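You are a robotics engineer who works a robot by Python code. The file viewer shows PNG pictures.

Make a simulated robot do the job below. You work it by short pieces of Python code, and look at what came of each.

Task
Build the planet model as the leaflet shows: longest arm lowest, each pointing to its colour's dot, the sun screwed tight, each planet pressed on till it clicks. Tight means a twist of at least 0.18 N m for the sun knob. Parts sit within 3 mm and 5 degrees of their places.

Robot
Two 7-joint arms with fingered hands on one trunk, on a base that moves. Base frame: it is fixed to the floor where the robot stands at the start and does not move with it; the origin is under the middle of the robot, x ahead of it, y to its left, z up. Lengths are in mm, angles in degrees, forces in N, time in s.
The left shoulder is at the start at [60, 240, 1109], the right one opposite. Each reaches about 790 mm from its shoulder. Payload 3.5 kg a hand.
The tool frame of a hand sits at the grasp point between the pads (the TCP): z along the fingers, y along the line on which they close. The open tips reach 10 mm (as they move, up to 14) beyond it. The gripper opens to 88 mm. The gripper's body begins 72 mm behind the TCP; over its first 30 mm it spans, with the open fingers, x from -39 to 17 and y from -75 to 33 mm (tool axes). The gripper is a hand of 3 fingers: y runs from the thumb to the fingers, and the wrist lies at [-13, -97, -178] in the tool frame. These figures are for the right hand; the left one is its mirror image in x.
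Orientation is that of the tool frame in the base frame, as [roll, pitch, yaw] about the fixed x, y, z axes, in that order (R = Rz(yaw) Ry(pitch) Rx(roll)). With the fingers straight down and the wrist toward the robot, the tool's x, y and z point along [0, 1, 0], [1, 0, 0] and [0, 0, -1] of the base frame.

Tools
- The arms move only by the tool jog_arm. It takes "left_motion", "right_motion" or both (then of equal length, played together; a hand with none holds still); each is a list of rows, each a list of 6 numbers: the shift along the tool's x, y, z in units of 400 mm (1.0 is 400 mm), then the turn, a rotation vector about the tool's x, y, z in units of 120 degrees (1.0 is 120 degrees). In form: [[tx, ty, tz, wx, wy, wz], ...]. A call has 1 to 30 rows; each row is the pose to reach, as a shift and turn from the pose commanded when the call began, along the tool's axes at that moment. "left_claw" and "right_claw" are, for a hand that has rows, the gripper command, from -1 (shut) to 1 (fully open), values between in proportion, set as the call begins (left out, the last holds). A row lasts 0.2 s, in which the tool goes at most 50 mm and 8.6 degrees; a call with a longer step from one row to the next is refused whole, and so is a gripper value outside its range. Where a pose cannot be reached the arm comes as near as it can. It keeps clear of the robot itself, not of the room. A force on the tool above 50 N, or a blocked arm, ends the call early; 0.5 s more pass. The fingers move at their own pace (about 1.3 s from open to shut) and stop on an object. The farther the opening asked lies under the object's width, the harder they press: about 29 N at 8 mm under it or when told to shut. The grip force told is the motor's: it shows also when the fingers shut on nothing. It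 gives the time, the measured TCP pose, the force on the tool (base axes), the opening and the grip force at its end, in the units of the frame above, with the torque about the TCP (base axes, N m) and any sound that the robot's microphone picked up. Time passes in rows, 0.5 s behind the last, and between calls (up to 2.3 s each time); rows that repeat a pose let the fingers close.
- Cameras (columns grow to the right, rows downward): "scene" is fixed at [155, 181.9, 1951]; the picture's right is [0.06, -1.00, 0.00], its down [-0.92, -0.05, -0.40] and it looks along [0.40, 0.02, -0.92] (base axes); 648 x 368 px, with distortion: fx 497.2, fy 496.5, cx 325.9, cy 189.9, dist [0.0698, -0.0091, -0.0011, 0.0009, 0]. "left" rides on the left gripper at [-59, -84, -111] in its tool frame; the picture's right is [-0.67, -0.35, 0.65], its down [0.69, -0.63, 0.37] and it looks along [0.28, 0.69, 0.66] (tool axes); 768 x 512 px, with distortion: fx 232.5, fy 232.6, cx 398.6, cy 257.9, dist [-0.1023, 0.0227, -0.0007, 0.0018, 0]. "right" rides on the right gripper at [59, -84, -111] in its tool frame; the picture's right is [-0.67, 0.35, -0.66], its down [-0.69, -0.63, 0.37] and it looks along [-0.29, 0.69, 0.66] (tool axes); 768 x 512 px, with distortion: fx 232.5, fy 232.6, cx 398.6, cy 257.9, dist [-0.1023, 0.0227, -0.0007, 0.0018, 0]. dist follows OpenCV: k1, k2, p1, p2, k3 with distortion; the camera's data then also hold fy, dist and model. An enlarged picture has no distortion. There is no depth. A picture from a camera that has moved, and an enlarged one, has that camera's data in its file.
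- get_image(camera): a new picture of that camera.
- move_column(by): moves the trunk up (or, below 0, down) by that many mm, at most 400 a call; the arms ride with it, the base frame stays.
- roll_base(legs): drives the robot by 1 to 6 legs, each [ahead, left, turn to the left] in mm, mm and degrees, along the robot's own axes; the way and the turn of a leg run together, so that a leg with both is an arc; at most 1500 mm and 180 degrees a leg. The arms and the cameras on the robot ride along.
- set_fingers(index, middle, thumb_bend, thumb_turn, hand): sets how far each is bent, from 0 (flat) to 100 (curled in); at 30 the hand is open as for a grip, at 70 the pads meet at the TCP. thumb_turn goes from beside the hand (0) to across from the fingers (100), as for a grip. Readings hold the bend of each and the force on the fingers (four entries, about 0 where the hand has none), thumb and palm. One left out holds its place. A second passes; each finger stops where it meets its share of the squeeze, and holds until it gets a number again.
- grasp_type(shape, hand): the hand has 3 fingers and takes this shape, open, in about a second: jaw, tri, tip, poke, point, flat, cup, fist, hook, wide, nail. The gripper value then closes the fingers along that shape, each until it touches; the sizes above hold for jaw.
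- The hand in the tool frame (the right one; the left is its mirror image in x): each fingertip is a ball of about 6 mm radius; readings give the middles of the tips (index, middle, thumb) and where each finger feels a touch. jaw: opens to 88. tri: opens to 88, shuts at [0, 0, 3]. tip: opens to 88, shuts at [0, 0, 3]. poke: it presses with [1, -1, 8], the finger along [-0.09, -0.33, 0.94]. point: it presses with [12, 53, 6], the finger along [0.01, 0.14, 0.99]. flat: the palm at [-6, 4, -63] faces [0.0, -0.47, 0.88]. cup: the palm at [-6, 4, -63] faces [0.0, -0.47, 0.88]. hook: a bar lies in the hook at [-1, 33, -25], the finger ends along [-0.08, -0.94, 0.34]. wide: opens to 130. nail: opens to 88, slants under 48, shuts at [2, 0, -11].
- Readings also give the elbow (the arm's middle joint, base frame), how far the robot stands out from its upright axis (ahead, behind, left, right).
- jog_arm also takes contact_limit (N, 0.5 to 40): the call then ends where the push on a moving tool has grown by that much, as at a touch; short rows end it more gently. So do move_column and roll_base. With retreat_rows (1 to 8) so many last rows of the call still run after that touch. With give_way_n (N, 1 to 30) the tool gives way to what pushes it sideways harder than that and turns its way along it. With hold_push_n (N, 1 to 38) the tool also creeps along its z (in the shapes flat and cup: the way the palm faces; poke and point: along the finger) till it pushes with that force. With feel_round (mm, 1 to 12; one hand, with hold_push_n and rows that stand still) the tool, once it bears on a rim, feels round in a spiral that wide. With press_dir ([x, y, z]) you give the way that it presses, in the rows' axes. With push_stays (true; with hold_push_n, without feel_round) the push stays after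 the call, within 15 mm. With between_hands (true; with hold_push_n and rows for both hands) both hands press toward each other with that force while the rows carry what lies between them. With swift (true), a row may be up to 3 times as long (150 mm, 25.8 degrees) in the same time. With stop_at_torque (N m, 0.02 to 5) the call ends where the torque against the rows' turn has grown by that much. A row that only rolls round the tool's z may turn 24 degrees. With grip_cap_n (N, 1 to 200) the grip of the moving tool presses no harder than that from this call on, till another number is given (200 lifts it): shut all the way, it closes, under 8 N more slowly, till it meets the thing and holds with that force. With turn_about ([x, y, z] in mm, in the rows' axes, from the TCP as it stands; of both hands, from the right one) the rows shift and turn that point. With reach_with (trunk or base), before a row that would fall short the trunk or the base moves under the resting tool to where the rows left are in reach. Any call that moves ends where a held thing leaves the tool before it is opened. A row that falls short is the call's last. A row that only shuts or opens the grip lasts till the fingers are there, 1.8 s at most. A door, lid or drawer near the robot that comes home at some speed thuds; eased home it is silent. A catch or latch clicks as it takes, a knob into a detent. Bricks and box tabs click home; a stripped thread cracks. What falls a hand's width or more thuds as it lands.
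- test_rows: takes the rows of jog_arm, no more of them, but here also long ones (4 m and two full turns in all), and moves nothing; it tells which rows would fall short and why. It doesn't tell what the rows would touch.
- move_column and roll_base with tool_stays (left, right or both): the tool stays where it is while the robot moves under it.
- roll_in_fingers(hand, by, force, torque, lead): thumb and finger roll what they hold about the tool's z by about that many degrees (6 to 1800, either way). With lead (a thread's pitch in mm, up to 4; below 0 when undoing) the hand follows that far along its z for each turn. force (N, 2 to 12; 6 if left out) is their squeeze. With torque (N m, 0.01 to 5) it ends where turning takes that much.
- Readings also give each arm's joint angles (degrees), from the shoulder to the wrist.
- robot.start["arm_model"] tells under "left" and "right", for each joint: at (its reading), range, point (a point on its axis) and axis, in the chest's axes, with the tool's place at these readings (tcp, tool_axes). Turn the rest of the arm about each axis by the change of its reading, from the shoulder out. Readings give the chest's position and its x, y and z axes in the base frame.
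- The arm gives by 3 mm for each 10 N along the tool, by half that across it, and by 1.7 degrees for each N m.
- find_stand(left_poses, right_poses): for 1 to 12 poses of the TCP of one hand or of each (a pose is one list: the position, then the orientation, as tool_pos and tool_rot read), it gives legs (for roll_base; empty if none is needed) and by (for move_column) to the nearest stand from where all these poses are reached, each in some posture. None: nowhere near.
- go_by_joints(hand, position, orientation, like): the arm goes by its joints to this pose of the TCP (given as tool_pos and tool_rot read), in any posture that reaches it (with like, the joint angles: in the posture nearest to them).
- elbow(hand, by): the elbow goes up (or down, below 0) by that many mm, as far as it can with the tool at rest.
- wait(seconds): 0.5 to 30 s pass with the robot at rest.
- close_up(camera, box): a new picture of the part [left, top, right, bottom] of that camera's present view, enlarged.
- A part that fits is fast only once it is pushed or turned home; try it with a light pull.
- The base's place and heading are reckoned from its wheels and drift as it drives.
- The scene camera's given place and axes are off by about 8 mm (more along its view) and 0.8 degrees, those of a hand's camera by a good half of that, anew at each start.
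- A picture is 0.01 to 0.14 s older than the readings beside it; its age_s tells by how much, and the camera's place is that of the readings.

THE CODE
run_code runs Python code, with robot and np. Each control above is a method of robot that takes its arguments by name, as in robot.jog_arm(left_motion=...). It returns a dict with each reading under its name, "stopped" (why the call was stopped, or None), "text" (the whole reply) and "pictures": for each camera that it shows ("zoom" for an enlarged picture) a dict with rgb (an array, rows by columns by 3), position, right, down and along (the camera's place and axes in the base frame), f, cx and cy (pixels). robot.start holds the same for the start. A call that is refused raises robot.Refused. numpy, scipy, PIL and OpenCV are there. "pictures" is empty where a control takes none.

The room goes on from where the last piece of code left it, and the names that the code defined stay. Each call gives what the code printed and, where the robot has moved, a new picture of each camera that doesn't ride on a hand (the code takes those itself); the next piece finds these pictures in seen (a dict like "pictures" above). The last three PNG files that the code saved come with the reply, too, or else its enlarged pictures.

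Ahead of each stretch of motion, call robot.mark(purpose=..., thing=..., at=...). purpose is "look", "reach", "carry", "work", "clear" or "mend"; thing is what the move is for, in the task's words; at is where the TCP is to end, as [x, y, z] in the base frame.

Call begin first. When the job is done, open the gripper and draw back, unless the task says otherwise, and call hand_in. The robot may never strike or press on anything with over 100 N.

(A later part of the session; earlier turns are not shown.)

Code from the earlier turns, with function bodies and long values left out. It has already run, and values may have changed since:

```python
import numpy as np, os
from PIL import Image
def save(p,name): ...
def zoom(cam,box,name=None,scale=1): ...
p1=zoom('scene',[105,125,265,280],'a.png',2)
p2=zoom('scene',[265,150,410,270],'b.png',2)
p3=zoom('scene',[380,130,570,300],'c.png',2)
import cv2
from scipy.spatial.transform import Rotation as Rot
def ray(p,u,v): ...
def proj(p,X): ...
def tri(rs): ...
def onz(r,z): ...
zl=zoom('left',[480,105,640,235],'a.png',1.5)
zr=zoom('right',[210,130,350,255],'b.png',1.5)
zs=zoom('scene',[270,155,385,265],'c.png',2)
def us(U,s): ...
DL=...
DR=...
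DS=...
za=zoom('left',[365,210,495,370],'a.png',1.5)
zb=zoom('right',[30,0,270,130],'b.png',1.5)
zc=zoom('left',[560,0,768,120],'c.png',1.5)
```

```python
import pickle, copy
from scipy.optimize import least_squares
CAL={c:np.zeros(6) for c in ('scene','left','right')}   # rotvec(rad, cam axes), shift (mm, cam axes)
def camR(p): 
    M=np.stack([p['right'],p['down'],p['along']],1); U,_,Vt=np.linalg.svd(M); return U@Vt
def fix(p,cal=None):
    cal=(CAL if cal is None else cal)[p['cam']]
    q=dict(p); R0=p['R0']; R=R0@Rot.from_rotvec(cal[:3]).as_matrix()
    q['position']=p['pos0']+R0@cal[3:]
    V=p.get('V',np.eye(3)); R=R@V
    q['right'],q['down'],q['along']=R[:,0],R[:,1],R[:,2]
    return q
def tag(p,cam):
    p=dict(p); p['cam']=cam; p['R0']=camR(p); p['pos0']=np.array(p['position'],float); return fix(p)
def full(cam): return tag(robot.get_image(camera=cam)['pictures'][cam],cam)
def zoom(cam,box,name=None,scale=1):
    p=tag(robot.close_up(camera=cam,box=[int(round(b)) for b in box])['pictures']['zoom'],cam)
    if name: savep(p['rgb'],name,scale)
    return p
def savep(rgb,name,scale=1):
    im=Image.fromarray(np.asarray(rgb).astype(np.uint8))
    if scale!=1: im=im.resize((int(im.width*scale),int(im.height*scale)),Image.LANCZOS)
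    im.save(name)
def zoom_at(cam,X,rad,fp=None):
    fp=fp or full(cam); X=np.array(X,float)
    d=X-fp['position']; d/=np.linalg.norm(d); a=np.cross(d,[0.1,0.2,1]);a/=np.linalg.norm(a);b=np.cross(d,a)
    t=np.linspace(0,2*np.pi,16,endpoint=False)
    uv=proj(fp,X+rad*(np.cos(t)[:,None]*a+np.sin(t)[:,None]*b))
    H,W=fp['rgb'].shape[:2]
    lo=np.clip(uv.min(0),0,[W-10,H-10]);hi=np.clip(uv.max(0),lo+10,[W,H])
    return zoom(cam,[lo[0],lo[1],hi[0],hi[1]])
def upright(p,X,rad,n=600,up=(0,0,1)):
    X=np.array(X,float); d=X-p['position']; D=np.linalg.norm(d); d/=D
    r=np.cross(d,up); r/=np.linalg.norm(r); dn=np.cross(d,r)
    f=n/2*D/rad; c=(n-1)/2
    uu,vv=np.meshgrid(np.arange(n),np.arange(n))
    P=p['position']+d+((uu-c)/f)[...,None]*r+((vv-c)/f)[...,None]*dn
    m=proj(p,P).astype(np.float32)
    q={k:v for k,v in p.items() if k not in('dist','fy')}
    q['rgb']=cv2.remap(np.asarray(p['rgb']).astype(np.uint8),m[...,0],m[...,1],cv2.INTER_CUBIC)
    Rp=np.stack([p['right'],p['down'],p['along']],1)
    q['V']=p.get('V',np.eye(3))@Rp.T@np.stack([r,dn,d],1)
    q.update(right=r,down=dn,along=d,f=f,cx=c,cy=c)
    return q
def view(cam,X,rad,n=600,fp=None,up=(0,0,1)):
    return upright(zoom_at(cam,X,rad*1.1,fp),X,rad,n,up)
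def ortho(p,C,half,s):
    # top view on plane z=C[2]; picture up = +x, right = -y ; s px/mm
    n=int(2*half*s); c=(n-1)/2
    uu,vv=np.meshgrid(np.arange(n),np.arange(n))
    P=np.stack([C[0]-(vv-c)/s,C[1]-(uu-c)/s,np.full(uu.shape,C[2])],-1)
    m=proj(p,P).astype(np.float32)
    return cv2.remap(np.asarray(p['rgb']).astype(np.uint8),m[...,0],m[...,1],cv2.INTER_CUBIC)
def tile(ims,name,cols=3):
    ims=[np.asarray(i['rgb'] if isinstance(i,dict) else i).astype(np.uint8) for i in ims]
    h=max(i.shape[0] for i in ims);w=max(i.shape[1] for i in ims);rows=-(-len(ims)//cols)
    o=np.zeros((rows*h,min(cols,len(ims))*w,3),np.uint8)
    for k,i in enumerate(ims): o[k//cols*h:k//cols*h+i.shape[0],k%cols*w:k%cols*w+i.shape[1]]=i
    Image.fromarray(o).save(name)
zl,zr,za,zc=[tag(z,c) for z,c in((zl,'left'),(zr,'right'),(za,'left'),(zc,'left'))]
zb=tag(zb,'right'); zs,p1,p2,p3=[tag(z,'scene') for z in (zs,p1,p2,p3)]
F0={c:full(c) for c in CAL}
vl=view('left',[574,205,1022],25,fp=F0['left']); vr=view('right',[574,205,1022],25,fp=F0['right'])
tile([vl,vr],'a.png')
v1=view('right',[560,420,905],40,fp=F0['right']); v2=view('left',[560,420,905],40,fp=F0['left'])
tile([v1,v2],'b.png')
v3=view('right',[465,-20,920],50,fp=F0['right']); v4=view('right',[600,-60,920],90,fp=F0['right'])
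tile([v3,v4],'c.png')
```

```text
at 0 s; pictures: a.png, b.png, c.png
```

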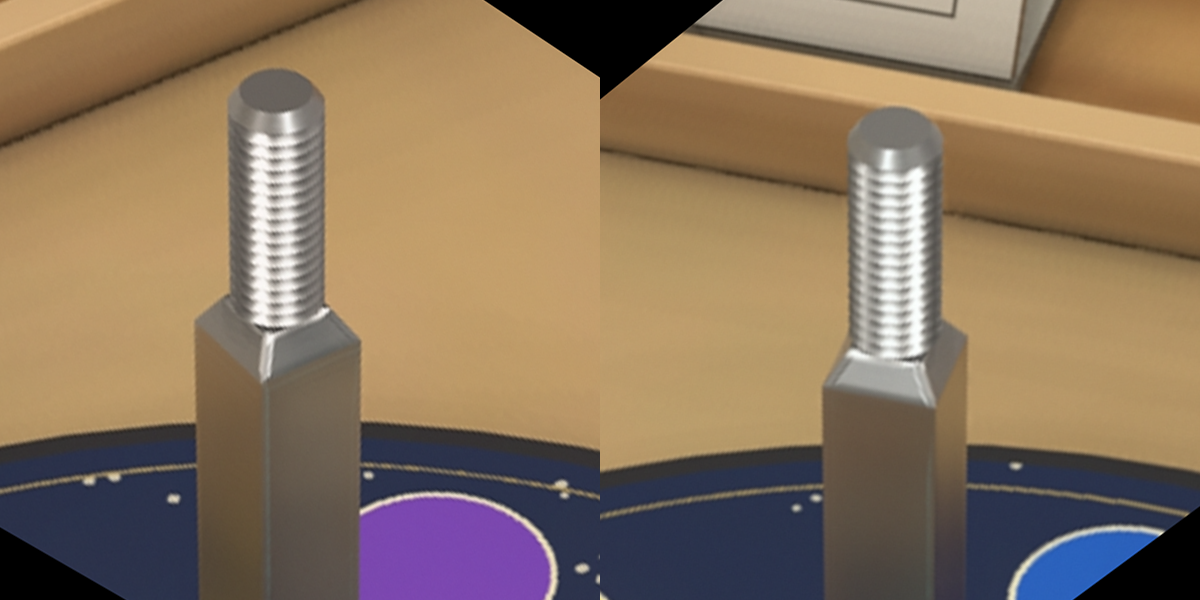

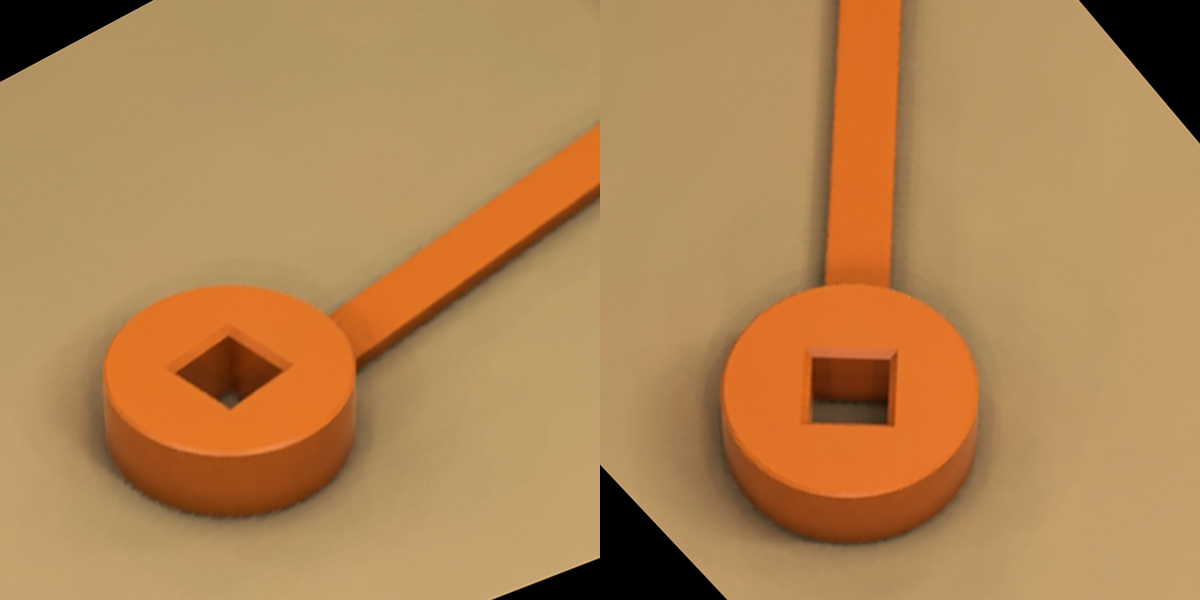

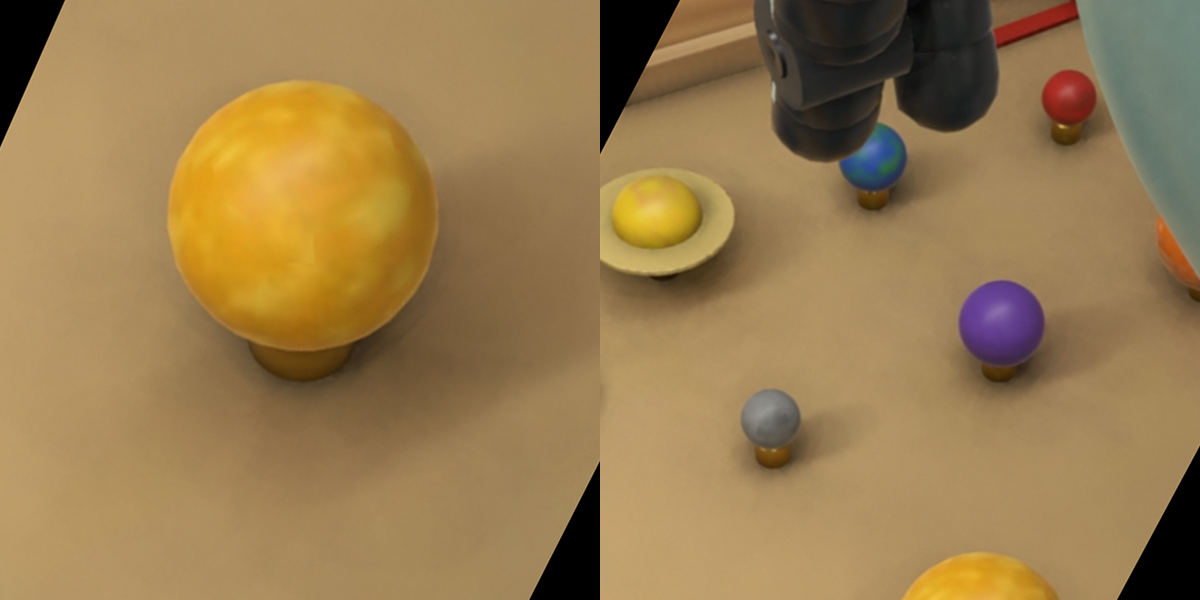

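```python
def RT(rot): return Rot.from_euler('xyz',rot,degrees=True).as_matrix()
ST=robot.start
def pose(h,st=None):
    st=st or ST; return np.array(st[h+'_tool_pos'],float),RT(st[h+'_tool_rot'])
def tipsW(h,st=None):
    st=st or ST;P,R=pose(h,st); return P+np.array(st[h+'_fingertips'])@R.T
def draw_sph(v,X,r,col=(255,0,0)):
    uv=proj(v,X); D=np.linalg.norm(X-v['position'])
    cv2.circle(v['rgb'],(int(uv[0]*16),int(uv[1]*16)),int(r*v['f']/D*16),col,1,cv2.LINE_AA,4)
ims=[]
for h in('left','right'):
    T=tipsW(h)
    for X in (T[:2].mean(0),T[2]):
        v=view(h,X,22,500,fp=F0[h])
        for t in T: draw_sph(v,t,6)
        ims.append(v)
tile(ims,'a.png',2)
ims=[]
for h in('left','right'):
    T=tipsW(h)
    v=view('scene',T.mean(0)+[-20,0,30],110,700,fp=F0['scene'],up=(1,0,0))
    for t in T: draw_sph(v,t,6)
    ims.append(v)
tile(ims,'b.png',2)
```

```text
at 0 s; pictures: a.png, b.png
```

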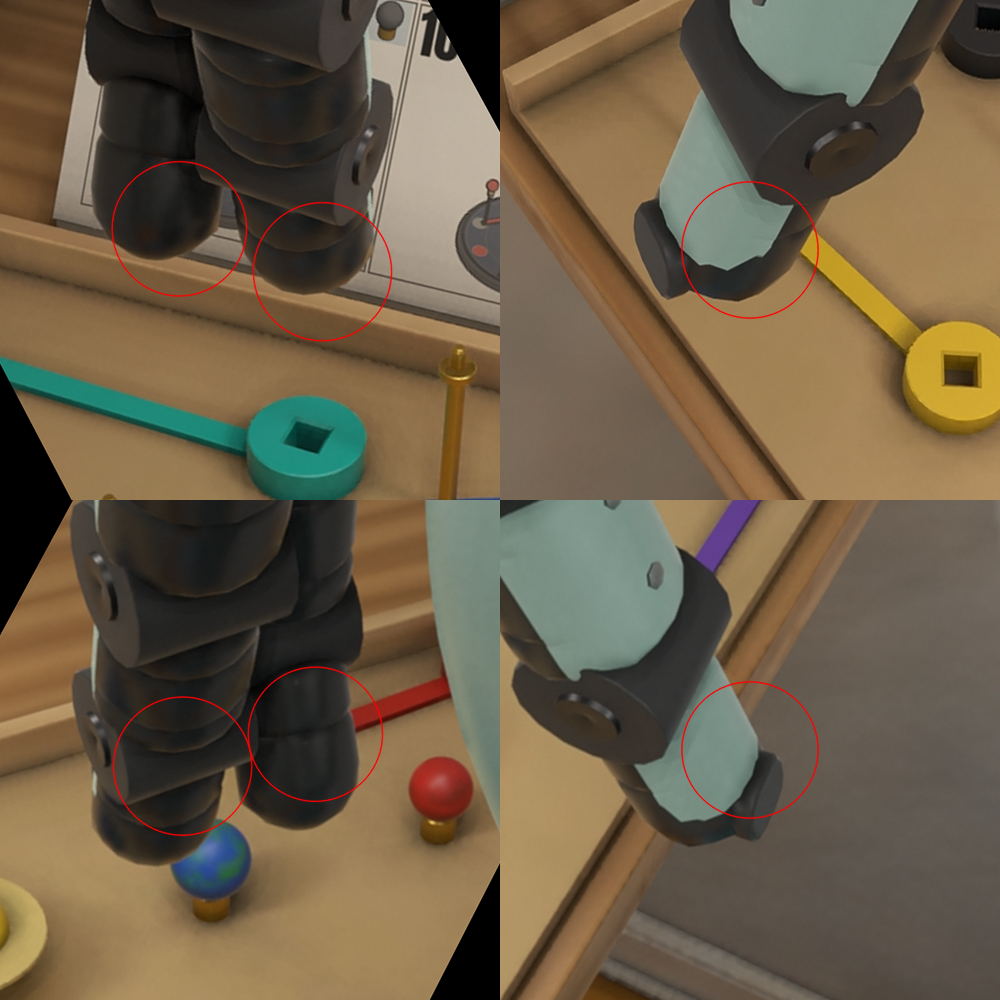

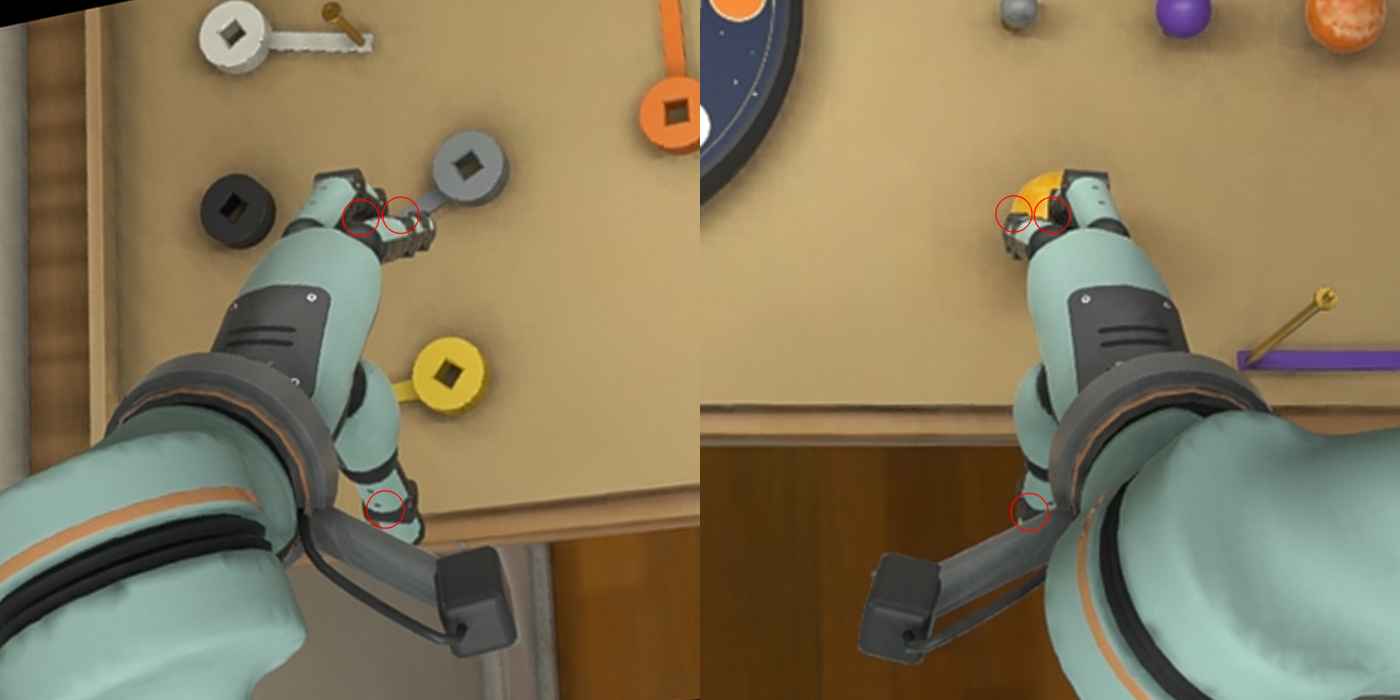

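```python
OBS=[]  # (cam,R0,pos0,dir in raw cam axes,name or fixed point,sigma mm, sigma rad)
def add_obs(p,uv,name,sig=0.3):
    q=fix(p,{p['cam']:np.zeros(6)}); o,d=ray(q,*uv)
    OBS.append((p['cam'],p['R0'],p['pos0'],p['R0'].T@d,name,sig))
def obs_ray(ob,cal=None):
    c=(cal or CAL)[ob[0]]
    return ob[2]+ob[1]@c[3:], ob[1]@Rot.from_rotvec(c[:3]).as_matrix()@ob[3]
meas={0:[(305,228),(157,196),None],1:[None,None,(228,232)],2:[(155,300),(297,266),None],3:[None,None,(203,280)]}
k=0
for h in('left','right'):
    T=tipsW(h)
    for X in (T[:2].mean(0),T[2]):
        v=view(h,X,22,500,fp=F0[h])
        for t,m in zip(T,meas[k]):
            if m: add_obs(v,m,t.copy(),0.7 if k%2==0 else 1.2)
        k+=1
def blob_center(p,C,half=18,s=8,tol=40):
    im=ortho(p,C,half,s).astype(float); n=im.shape[0]; c=n//2
    ref=np.median(im[c-8:c+8,c-8:c+8].reshape(-1,3),0)
    bg=np.median(np.concatenate([im[0],im[-1],im[:,0],im[:,-1]]),0)
    m=(np.linalg.norm(im-bg,axis=2)>45).astype(np.uint8)
    m=cv2.morphologyEx(m,cv2.MORPH_OPEN,np.ones((13,13),np.uint8))
    nl,lab=cv2.connectedComponents(m); m=(lab==lab[c,c]).astype(np.uint8)
    cs,_=cv2.findContours(m,cv2.RETR_EXTERNAL,cv2.CHAIN_APPROX_NONE); pts=max(cs,key=len)[:,0].astype(float)
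    f=least_squares(lambda x:np.hypot(*(pts-x[:2]).T)-x[2],[c,c,12*s],loss='cauchy',f_scale=1.5).x
    cc=(n-1)/2
    return np.array([C[0]-(f[1]-cc)/s,C[1]-(f[0]-cc)/s,C[2]]),f[2]/s
DOTS=['blue','purple','orange','white','teal','red','grey','yellow']
for z,D,s in((zl,DL,1.5),(zr,DR,1.5),(zs,DS,2)):
    for k in DOTS:
        if z is zl and k=='purple': continue
        C=onz(ray(z,*us(D[k],s)),911); C2,r=blob_center(z,C)
        print(z['cam'],k,C2-C,round(r,2))
        add_obs(z,proj(z,C2),'dot_'+k,0.2 if z is not zs else 0.3)
    add_obs(z,us(D['wash'],s),'wash',0.5)
add_obs(vl,(274,90),'tip',0.15);add_obs(vr,(294,128),'tip',0.15);add_obs(zs,us(DS['tip'],2),'tip',0.4)
add_obs(v1,(230,368),'h_orange',0.2);add_obs(v2,(250,388),'h_orange',0.2)
for k,U in dict(h_teal=(454,237),h_white=(394,427),h_grey=(624,395),h_yellow=(725,595),h_black=(457,562),t_white=(436,342),t_grey=(550,490),t_blue=(452,150),t_orange=(566,41)).items(): add_obs(za,us(U,1.5),k,0.5)
for k,U in dict(h_teal=(770,268),h_white=(350,23),h_grey=(411,335),h_blue=(1056,500),t_white=(478,76),t_grey=(110,92),t_blue=(863,244),t_orange=(985,382)).items(): add_obs(zb,us(U,1.5),k,0.5)
for k,U in dict(h_teal=(630,150),h_white=(431,268),h_grey=(647,440),h_blue=(864,108),h_yellow=(586,640),h_black=(396,440),h_orange=(860,424)).items(): add_obs(p1,us(U,2),k,0.6)
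PT={}
def BA(verbose=True):
    names=sorted({o[4] for o in OBS if isinstance(o[4],str)})
    names=[n for n in names if sum(1 for o in OBS if isinstance(o[4],str) and o[4]==n)>1]
    obs=[o for o in OBS if not isinstance(o[4],str) or o[4] in names]
    for n in names: PT[n]=tri([obs_ray(o) for o in obs if isinstance(o[4],str) and o[4]==n])[0]
    cams=list(CAL); idx={n:i for i,n in enumerate(names)}
    sig={'scene':[.012]*3+[6,6,10],'left':[.007]*3+[3.5]*3,'right':[.007]*3+[3.5]*3}
    ci=np.array([cams.index(o[0]) for o in obs]);R0=np.array([o[1] for o in obs]);P0=np.array([o[2] for o in obs]);D=np.array([o[3] for o in obs]);S=np.array([o[5] for o in obs])
    pi=np.array([idx[o[4]] if isinstance(o[4],str) else -1 for o in obs]);FX=np.array([np.zeros(3) if isinstance(o[4],str) else o[4] for o in obs])
    def rr(x):
        c=x[:18].reshape(3,6);P=x[18:].reshape(-1,3)
        o=P0+np.einsum('nij,nj->ni',R0,c[ci,3:]); d=np.einsum('nij,nj->ni',R0,Rot.from_rotvec(c[ci,:3]).apply(D))
        X=np.where((pi>=0)[:,None],P[pi],FX)
        return np.cross(X-o,d)
    def res(x):
        c=x[:18].reshape(3,6);P=x[18:].reshape(-1,3)
        r=[(rr(x)/S[:,None]).ravel()]+[c[i]/sig[n] for i,n in enumerate(cams)]
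        for pre,s in(('dot_',0.2),('h_',0.3)):
            zz=np.array([P[idx[n],2] for n in names if n.startswith(pre)])
            r.append((zz-zz.mean())/s)
        return np.concatenate(r)
    x0=np.concatenate([CAL[c] for c in cams]+[PT[n] for n in names])
    f=least_squares(res,x0,loss='soft_l1',f_scale=2,x_scale='jac')
    for i,c in enumerate(cams): CAL[c]=f.x[6*i:6*i+6]
    for n in names: PT[n]=f.x[18+3*idx[n]:21+3*idx[n]]
    sd=np.sqrt(np.diag(np.linalg.inv(f.jac.T@f.jac)))
    e=np.linalg.norm(rr(f.x),axis=1)
    if verbose:
        for i,c in enumerate(cams): print(c,np.degrees(CAL[c][:3]),CAL[c][3:],'sd',np.degrees(sd[6*i:6*i+3]),sd[6*i+3:6*i+6])
        for n in names: print(n,PT[n],sd[18+3*idx[n]:21+3*idx[n]],e[pi==idx[n]])
        print('fixed',e[pi<0])
BA()
```

```text
left blue [0.37 0.37 0.  ] 13.45
left orange [0.72 0.04 0.  ] 13.34
left white [0.53 0.23 0.  ] 13.33
left teal [0.27 0.35 0.  ] 13.23
left red [0.48 0.33 0.  ] 13.34
left grey [0.78 0.1  0.  ] 13.34
left yellow [0.26 0.37 0.  ] 13.5
right blue [ 0.28 -0.13  0.  ] 13.48
right purple [0.21 0.13 0.  ] 13.52
right orange [ 0.12 -0.02  0.  ] 13.33
right white [ 0.21 -0.19  0.  ] 13.26
right teal [ 0.12 -0.28  0.  ] 13.12
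right red [ 0.01 -0.13  0.  ] 13.23
right grey [ 0.31 -0.09  0.  ] 13.28
right yellow [-0.11 -0.14  0.  ] 13.5
scene blue [-0.09 -0.06  0.  ] 13.26
scene purple [-0.07  0.03  0.  ] 13.29
scene orange [0.19 0.2  0.  ] 13.18
scene white [0.06 0.25 0.  ] 13.2
scene teal [0.01 0.03 0.  ] 13.16
scene red [-0.05  0.08  0.  ] 13.27
scene grey [-0.05  0.11  0.  ] 13.21
scene yellow [ 0.13 -0.08  0.  ] 13.29
scene [ 0.23  0.26 -0.27] [-6.45 -5.24 -7.94] sd [0.23 0.19 0.14] [3.37 3.78 2.75]
left [ 0.03 -0.19  0.14] [3.93 0.06 2.61] sd [0.16 0.16 0.1 ] [0.71 0.66 1.73]
right [-0.34 -0.16 -0.05] [ 3.72 -0.45 -4.65] sd [0.15 0.16 0.1 ] [0.7  0.65 1.77]
dot_blue [665.89 209.8  906.54] [3.39 0.97 2.89] [0.04 0.03 0.08]
dot_grey [572.37 295.31 906.54] [2.82 0.84 2.88] [0.1  0.08 0.1 ]
dot_orange [580.21 116.16 906.51] [2.92 1.   2.89] [0.09 0.07 0.02]
dot_purple [642.42 145.3  906.53] [3.28 1.02 2.89] [0.02 0.04]
dot_red [510.15 266.14 906.54] [2.48 0.68 2.88] [0.04 0.03 0.04]
dot_teal [486.67 201.61 906.53] [2.37 0.65 2.88] [0.02 0.02 0.01]
dot_white [515.73 139.51 906.52] [2.55 0.83 2.89] [0.07 0.05 0.03]
dot_yellow [636.87 271.95 906.55] [3.2  0.93 2.89] [0.1  0.07 0.09]
h_black [528.56 643.   895.63] [2.84 2.48 3.12] [0.21 0.27]
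h_blue [719.83 446.13 895.63] [3.93 1.73 3.12] [0.11 0.11]
h_grey [535.99 524.65 895.6 ] [2.82 1.78 3.12] [0.5  0.28 0.35]
h_orange [550.25 425.01 895.63] [2.82 1.25 3.08] [0.03 0.05 0.31]
h_teal [688.04 559.3  895.64] [3.78 2.22 3.13] [0.49 0.38 0.52]
h_white [617.93 645.23 895.57] [3.39 2.6  3.14] [0.28 0.2  0.2 ]
h_yellow [436.87 535.18 895.61] [2.29 1.74 3.13] [0.21 0.29]
t_blue [683.34 514.74 946.67] [3.82 2.02 3.03] [0.28 0.28]
t_grey [508.34 568.56 922.79] [2.83 2.21 3.31] [0.1 0.1]
t_orange [652.01 430.94 970.01] [3.4  1.45 2.77] [0.24 0.24]
t_white [606.87 579.94 934.27] [3.49 2.42 3.25] [0.44 0.42]
tip [ 576.19  205.43 1039.26] [2.59 0.65 2.18] [0.04 0.04 0.33]
wash [635.7   44.91 892.47] [3.42 1.41 3.21] [0.22 0.2  0.11]
fixed [0.69 0.24 1.45 0.44 0.7  1.58]
at 0 s; pictures: 033_zoom.png, 034_zoom.png, 035_zoom.png
```

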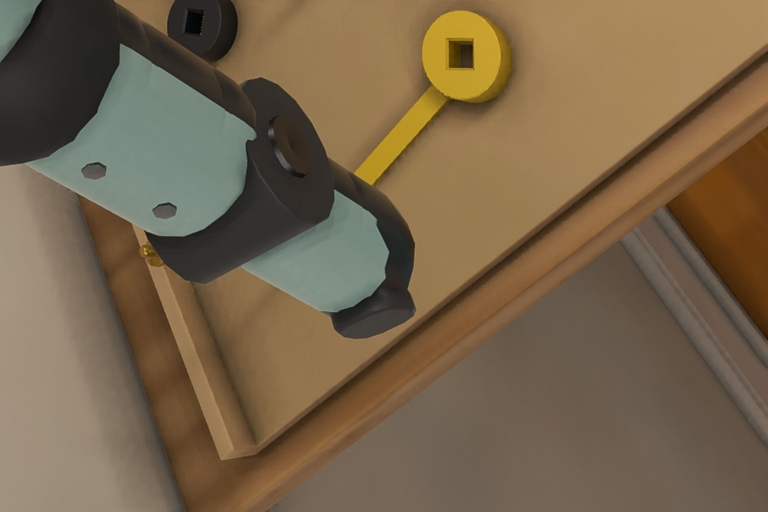

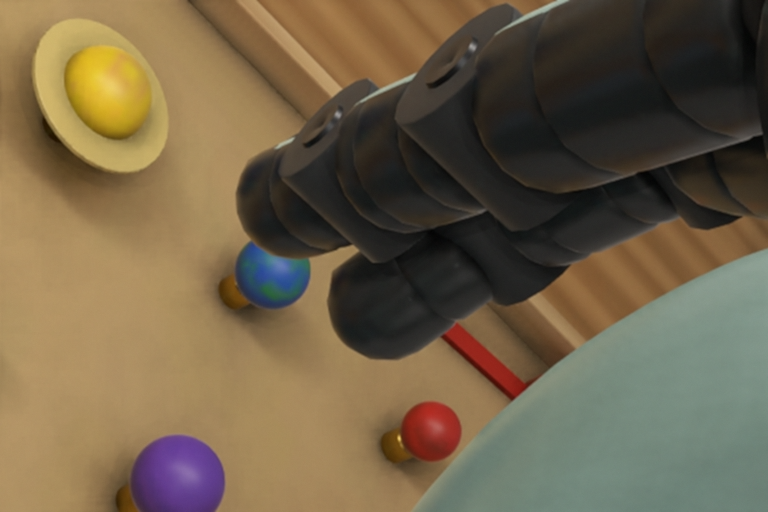

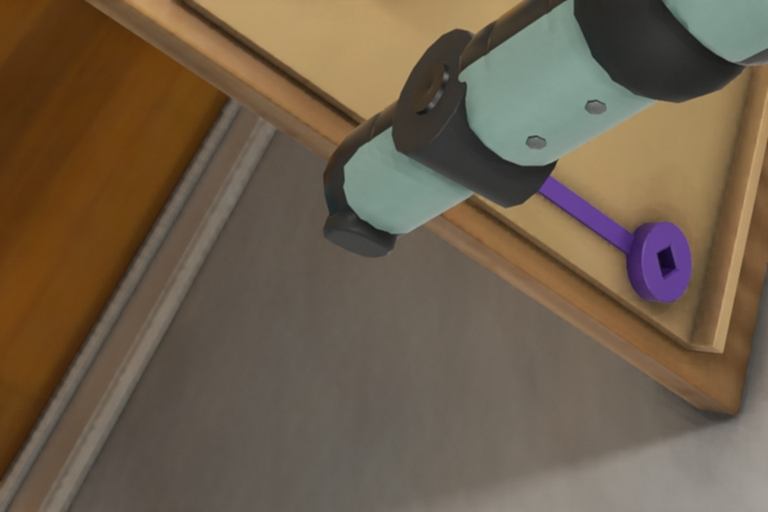

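```python
zl,zr,za,zc,zb,zs,p1,p2,p3=[fix(z) for z in (zl,zr,za,zc,zb,zs,p1,p2,p3)]
F0={c:fix(p) for c,p in F0.items()}
ZF=883.6
def pz(p,U,s,z): return onz(ray(p,*us(U,s)),z)
def top_on(p,U,s,xy):
    o,d=ray(p,*us(U,s)); t=np.dot(np.array(xy[:2])-o[:2],d[:2])/np.dot(d[:2],d[:2]); return o+t*d
A={}
for k,(p,s,hub,foot,tip) in dict(teal=(p1,2,(630,150),(380,146),(301,38)),blue=(p1,2,(864,108),(719,171),(693,113)),white=(p1,2,(431,268),(563,301),(535,261)),orange=(p1,2,(860,424),(878,236),(850,160)),
     red=(p3,2,(803,95),(642,109),(674,48)),purple=(p3,2,(946,667),(660,668),(735,606)),grey=(za,1.5,(624,395),(591,507),(550,490))).items():
    H=pz(p,hub,s,ZF+12);Fo=pz(p,foot,s,ZF+3);T=top_on(p,tip,s,Fo)
    print(k,H,Fo,'len',np.linalg.norm((Fo-H)[:2]).round(1),'dir',np.degrees(np.arctan2(*(Fo-H)[[1,0]])).round(1),'top',T[2]-ZF)
    A[k]=(H,Fo)
print('yellow',pz(za,(725,595),1.5,ZF+12),pz(za,(629,718),1.5,ZF+3))
for k,U in dict(yellow=(423,183),blue=(566,190),red=(711,194),teal=(859,194),grey=(431,347),purple=(582,346),orange=(737,345),white=(882,352)).items():
    print(k,pz(p3,U,2,ZF+20))
s0=F0['scene']
for nm,U,z in (('tray FL',(112,133),ZF+15),('tray FR',(543,141),ZF+15),('tray NR',(568,298),ZF+15),('tray N',(300,294),ZF+15),('desk NL',(85,293),ZF-5),('desk R far',(545,80),ZF-5),('desk R',(580,288),ZF-5),('leaf',(309,131),ZF-5)):
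    print(nm,onz(ray(s0,*U),z))
savep(ortho(s0,[560,205,ZF+3],560,1.2),'a.png')
# shelf edge
savep(zoom('scene',[0,0,330,140])['rgb'],'b.png',2)
savep(zoom('left',[0,0,330,260])['rgb'],'c.png',1.3)
```

```text
teal [688.61 559.55 895.6 ] [687.37 688.75 886.6 ] len 129.2 dir 90.6 top 109.41962638060863
blue [719.72 446.1  895.6 ] [684.18 516.04 886.6 ] len 78.4 dir 116.9 top 63.15290068850322
white [618.09 645.12 895.6 ] [608.45 580.8  886.6 ] len 65.0 dir -98.5 top 49.64858397172486
orange [550.13 424.72 895.6 ] [653.28 431.5  886.6 ] len 103.4 dir 3.8 top 84.96453824899231
red [ 751.19 -224.82  895.6 ] [ 741.66 -138.01  886.6 ] len 87.3 dir 96.3 top 70.33365951110227
purple [ 433.78 -267.84  895.6 ] [ 426.8  -129.08  886.6 ] len 138.9 dir 92.9 top 122.6561108412493
grey [536.47 525.02 895.6 ] [509.37 570.8  886.6 ] len 53.2 dir 120.6 top 36.20567776401754
yellow [436.66 535.09 895.6 ] [425.02 602.64 886.6 ]
yellow [679.75 -12.36 903.6 ]
blue [680.43 -89.16 903.6 ]
red [ 682.97 -167.    903.6 ]
teal [ 688.02 -246.63  903.6 ]
grey [584.92 -14.94 903.6 ]
purple [590.43 -93.62 903.6 ]
orange [ 596.07 -174.48  903.6 ]
white [ 596.88 -249.78  903.6 ]
tray FL [737.96 734.94 898.6 ]
tray FR [ 781.95 -303.59  898.6 ]
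tray NR [ 404.96 -311.58  898.6 ]
tray N [375.41 250.58 898.6 ]
desk NL [356.27 710.22 878.6 ]
desk R far [ 975.45 -336.6   878.6 ]
desk R [ 433.17 -349.19  878.6 ]
leaf [787.69 262.47 878.6 ]
at 0 s; pictures: a.png, b.png, c.png
```

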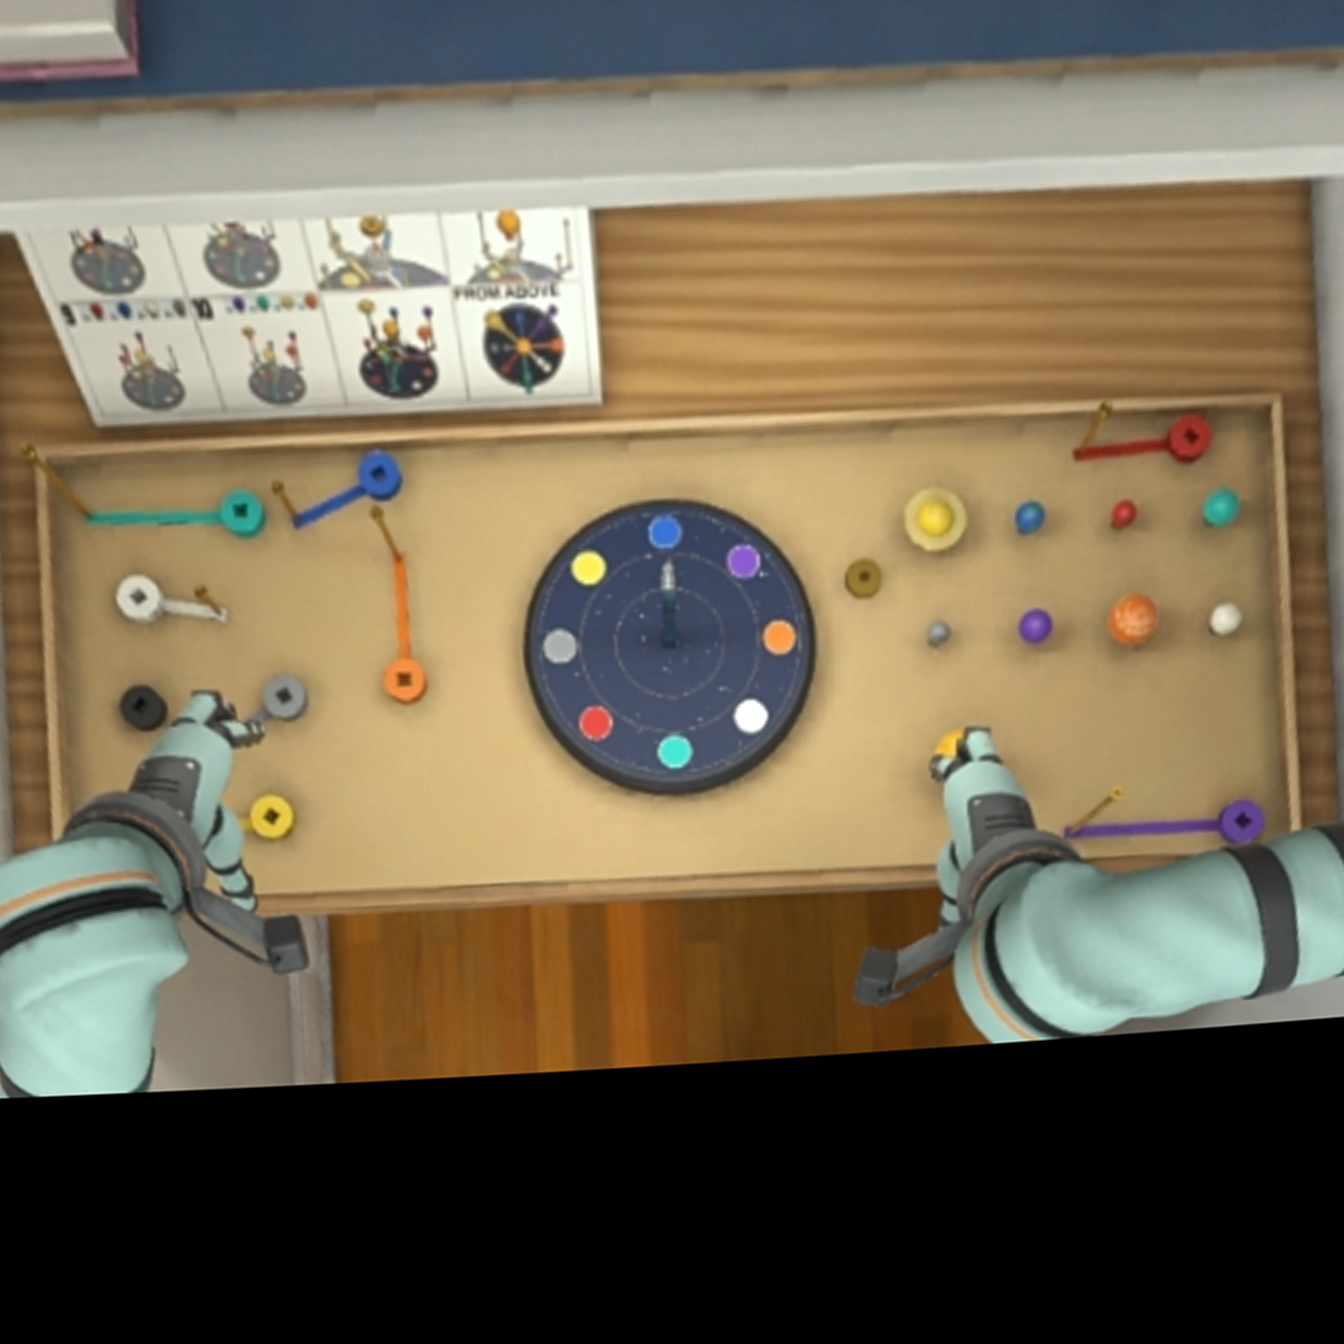

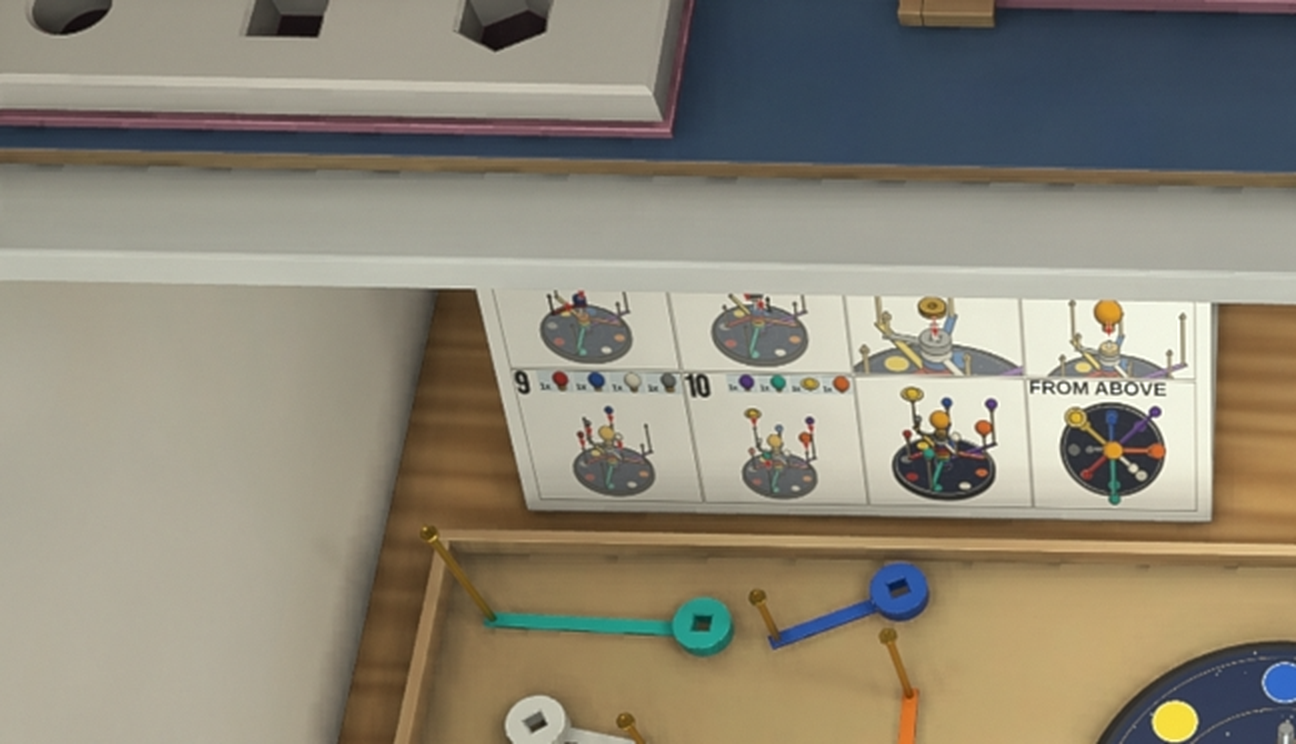

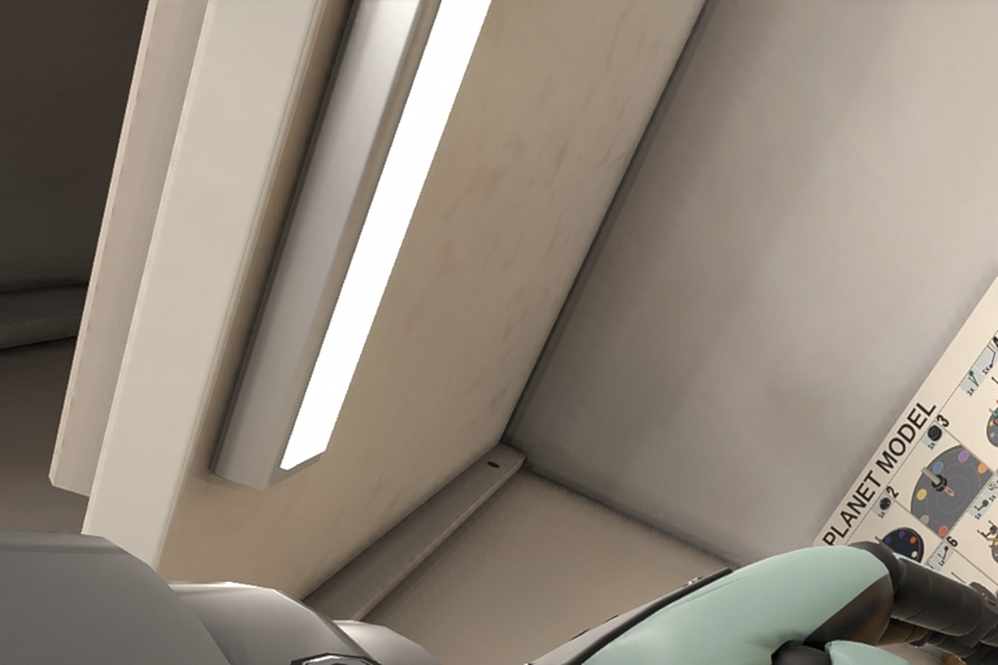

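```python
zsh=zoom('left',[0,0,330,260]); zss=zoom('scene',[0,0,330,140])
def plane(p,U1,U2,s):
    o,a=ray(p,*us(U1,s));_,b=ray(p,*us(U2,s));n=np.cross(a,b);return n/np.linalg.norm(n),o
def cut(r,pl): 
    o,d=r;n,q=pl;return o+d*np.dot(q-o,n)/np.dot(d,n)
pl=plane(zss,(0,281),(1296,304),2)
for U in ((275,0),(160,570),(205,0),(83,530)): print(U,cut(ray(zsh,*us(U,1.3)),pl))
# walls: floor lines
for U in ((186,300),(178,366),(165,366)): print('floor',onz(ray(s0,*U),0))
pl=plane(zss,(432,292),(330,744),2)
print([onz(ray(zss,*us(U,2)),ZF-5) for U in ((432,292),(330,744))])
zz=zoom('right',[0,150,460,512],'a.png',1.3)
zz2=zoom('left',[350,150,768,512],'b.png',1.3)
fr=F0['right'];fl=F0['left']
for U in ((318,352),(258,465)): print('R floor',onz(ray(fr,*U),0))
for U in ((505,368),(618,511)): print('L floor',onz(ray(fl,*U),0))
for U in ((433,415),(0,128)): print('R desk',onz(ray(fr,*U),ZF-5))
for U in ((408,431),(767,160)): print('L desk',onz(ray(fl,*U),ZF-5))
```

```text
(275, 0) [ 544.52  450.07 1419.83]
(160, 570) [ 539.72  643.67 1414.97]
(205, 0) [ 539.04  459.13 1426.71]
(83, 530) [ 531.63  627.86 1426.84]
floor [512.14 743.48   0.  ]
floor [272.45 728.98   0.  ]
floor [270.13 776.19   0.  ]
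[array([927.47, 784.48, 878.6 ]), array([603.76, 770.02, 878.6 ])]
R floor [ 622.4  -318.41    0.  ]
R floor [  93.61 -362.7     0.  ]
L floor [519.94 740.49   0.  ]
L floor [-51.31 699.15  -0.  ]
R desk [ 405.51 -356.53  878.6 ]
R desk [359.41 438.56 878.6 ]
L desk [353.79 747.55 878.6 ]
L desk [372.55  74.76 878.6 ]
at 0 s; pictures: a.png, b.png
```

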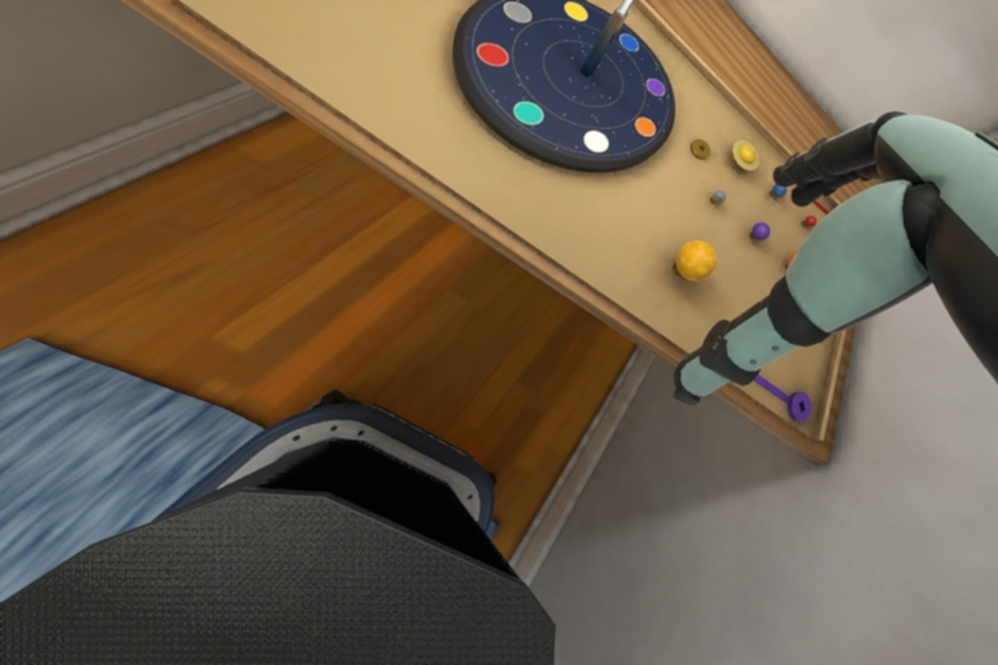

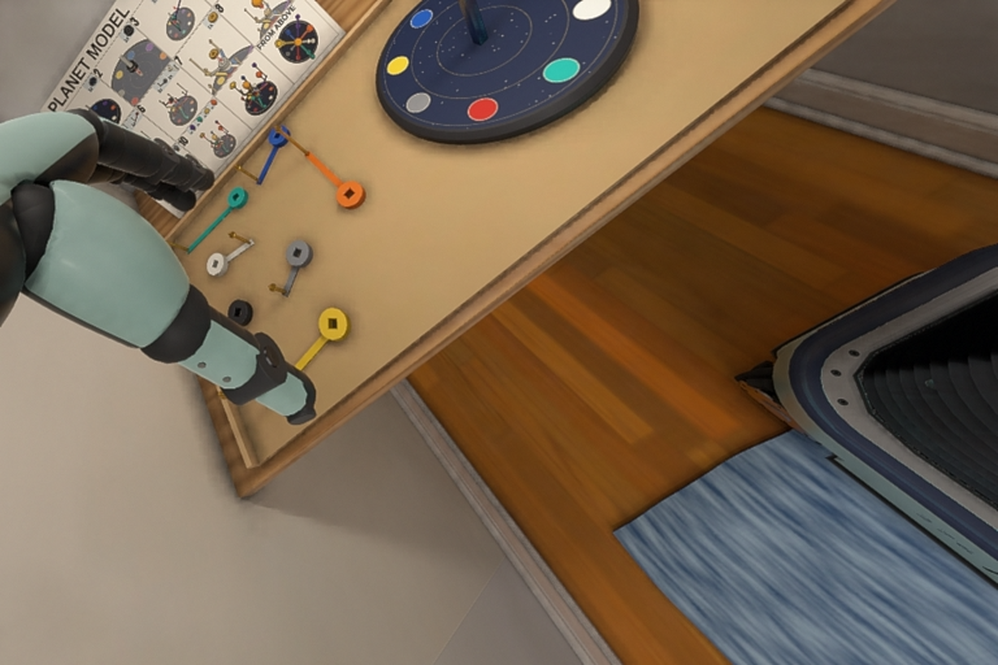

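```python
AM=robot.start['arm_model']
def rodr(a,t):
    K=np.array([[0,-a[2],a[1]],[a[2],0,-a[0]],[-a[1],a[0],0]]);return np.eye(3)+np.sin(t)*K+(1-np.cos(t))*K@K
MM={}
for h in AM:
    m=AM[h]; ax=np.array(m['axis'],float);ax/=np.linalg.norm(ax,axis=1)[:,None]
    T=np.array(m['tool_axes'],float).T;U,_,Vt=np.linalg.svd(T)
    MM[h]=dict(at=np.array(m['at']),rg=np.array(m['range']),pt=np.array(m['point'],float),ax=ax,tcp=np.array(m['tcp']),R=U@Vt)
def chest(st=None):
    st=st or ST; return np.array(st['chest position'],float),np.array(st['chest axes'],float).T
def fk(h,q,ch):
    m=MM[h];R=ch[1].copy();t=ch[0].copy();pts=[];axs=[]
    for i in range(7):
        pts.append(R@m['pt'][i]+t);axs.append(R@m['ax'][i])
        Ri=rodr(m['ax'][i],np.radians(q[i]-m['at'][i]))
        t=t+R@(m['pt'][i]-Ri@m['pt'][i]);R=R@Ri
    return R@m['tcp']+t,R@m['R'],np.array(pts),np.array(axs)
for h in MM:
    P,R,pts,_=fk(h,ST[h+'_joint angles'],chest()); print(P,pose(h)[0],pts[[1,3,5]],sep='\n')
def ik(h,P,R,ch,q0,elb=None,it=60):
    q=np.array(q0,float);rg=MM[h]['rg']
    for _ in range(it):
        p,r,pts,axs=fk(h,q,ch)
        e=np.r_[P-p,200*Rot.from_matrix(R@r.T).as_rotvec()]
        J=np.r_[np.cross(axs,p-pts).T,200*axs.T]
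        Ji=J.T@np.linalg.inv(J@J.T+25*np.eye(6)); dq=Ji@e
        if elb is not None:
            Je=np.zeros((3,7));Je[:,:3]=np.cross(axs[:3],pts[3]-pts[:3]).T
            n=np.linalg.svd(J)[2][-1]; v=Je@n
            dq=dq+n*np.clip(0.5*np.dot(v,elb-pts[3])/(v@v+2000),-.15,.15)
        s=np.abs(dq).max(); dq*=min(1,0.3/max(s,1e-9))
        q=np.clip(q+np.degrees(dq),rg[:,0]+2,rg[:,1]-2)
        if s<1e-3: break
    return q,np.linalg.norm(e),pts
def toolR(yaw,tilt=0,pitch=0):
    # yaw: heading of tool y (thumb->fingers); tilt about tool y; pitch about tool x
    R=rodr([0,0,1],np.radians(yaw))@np.array([[0,1,0],[1,0,0],[0,0,-1.]])
    return R@rodr([0,1,0],np.radians(tilt))@rodr([1,0,0],np.radians(pitch))
def eul(R): return Rot.from_matrix(R).as_euler('xyz',degrees=True)
def P6(P,R): return [float(x) for x in np.r_[P,eul(R)]]
print(toolR(0,35))
L=[P6([528,643,892],toolR(10)),P6([688,559,892],toolR(0)),P6([720,446,892],toolR(20)),P6([576,205,1060],toolR(-40)),P6([576,205,915],toolR(-40)),P6([437,535,892],toolR(0))]
Rr=[P6([751,-225,892],toolR(0)),P6([434,-268,892],toolR(0)),P6([576,205,1060],toolR(40)),P6([680,110,1060],toolR(20)),P6([688,-247,900],toolR(0))]
r=robot.find_stand(left_poses=L,right_poses=Rr);print(r)
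```

```text
[ 352.05  449.44 1208.1 ]
[ 356.1  450.5 1204.9]
[[  59.27  240.99 1108.6 ]
 [  74.4   535.73 1174.64]
 [ 254.88  462.03 1385.72]]
[ 338.43   34.95 1186.15]
[ 339.8   35.8 1185.8]
[[  81.38 -229.06 1139.15]
 [ 283.22 -262.2  1362.02]
 [ 241.56   22.12 1363.86]]
[[ 0.    1.    0.  ]
 [ 0.82  0.    0.57]
 [ 0.57  0.   -0.82]]
{'stopped': None, 'text': 'legs: [[75.0, 150.0, 0.0]]\nby: -100.0', 'legs': [[75.0, 150.0, 0.0]], 'by': -100.0, 'pictures': {}}
at 0 s; pictures: scene
```

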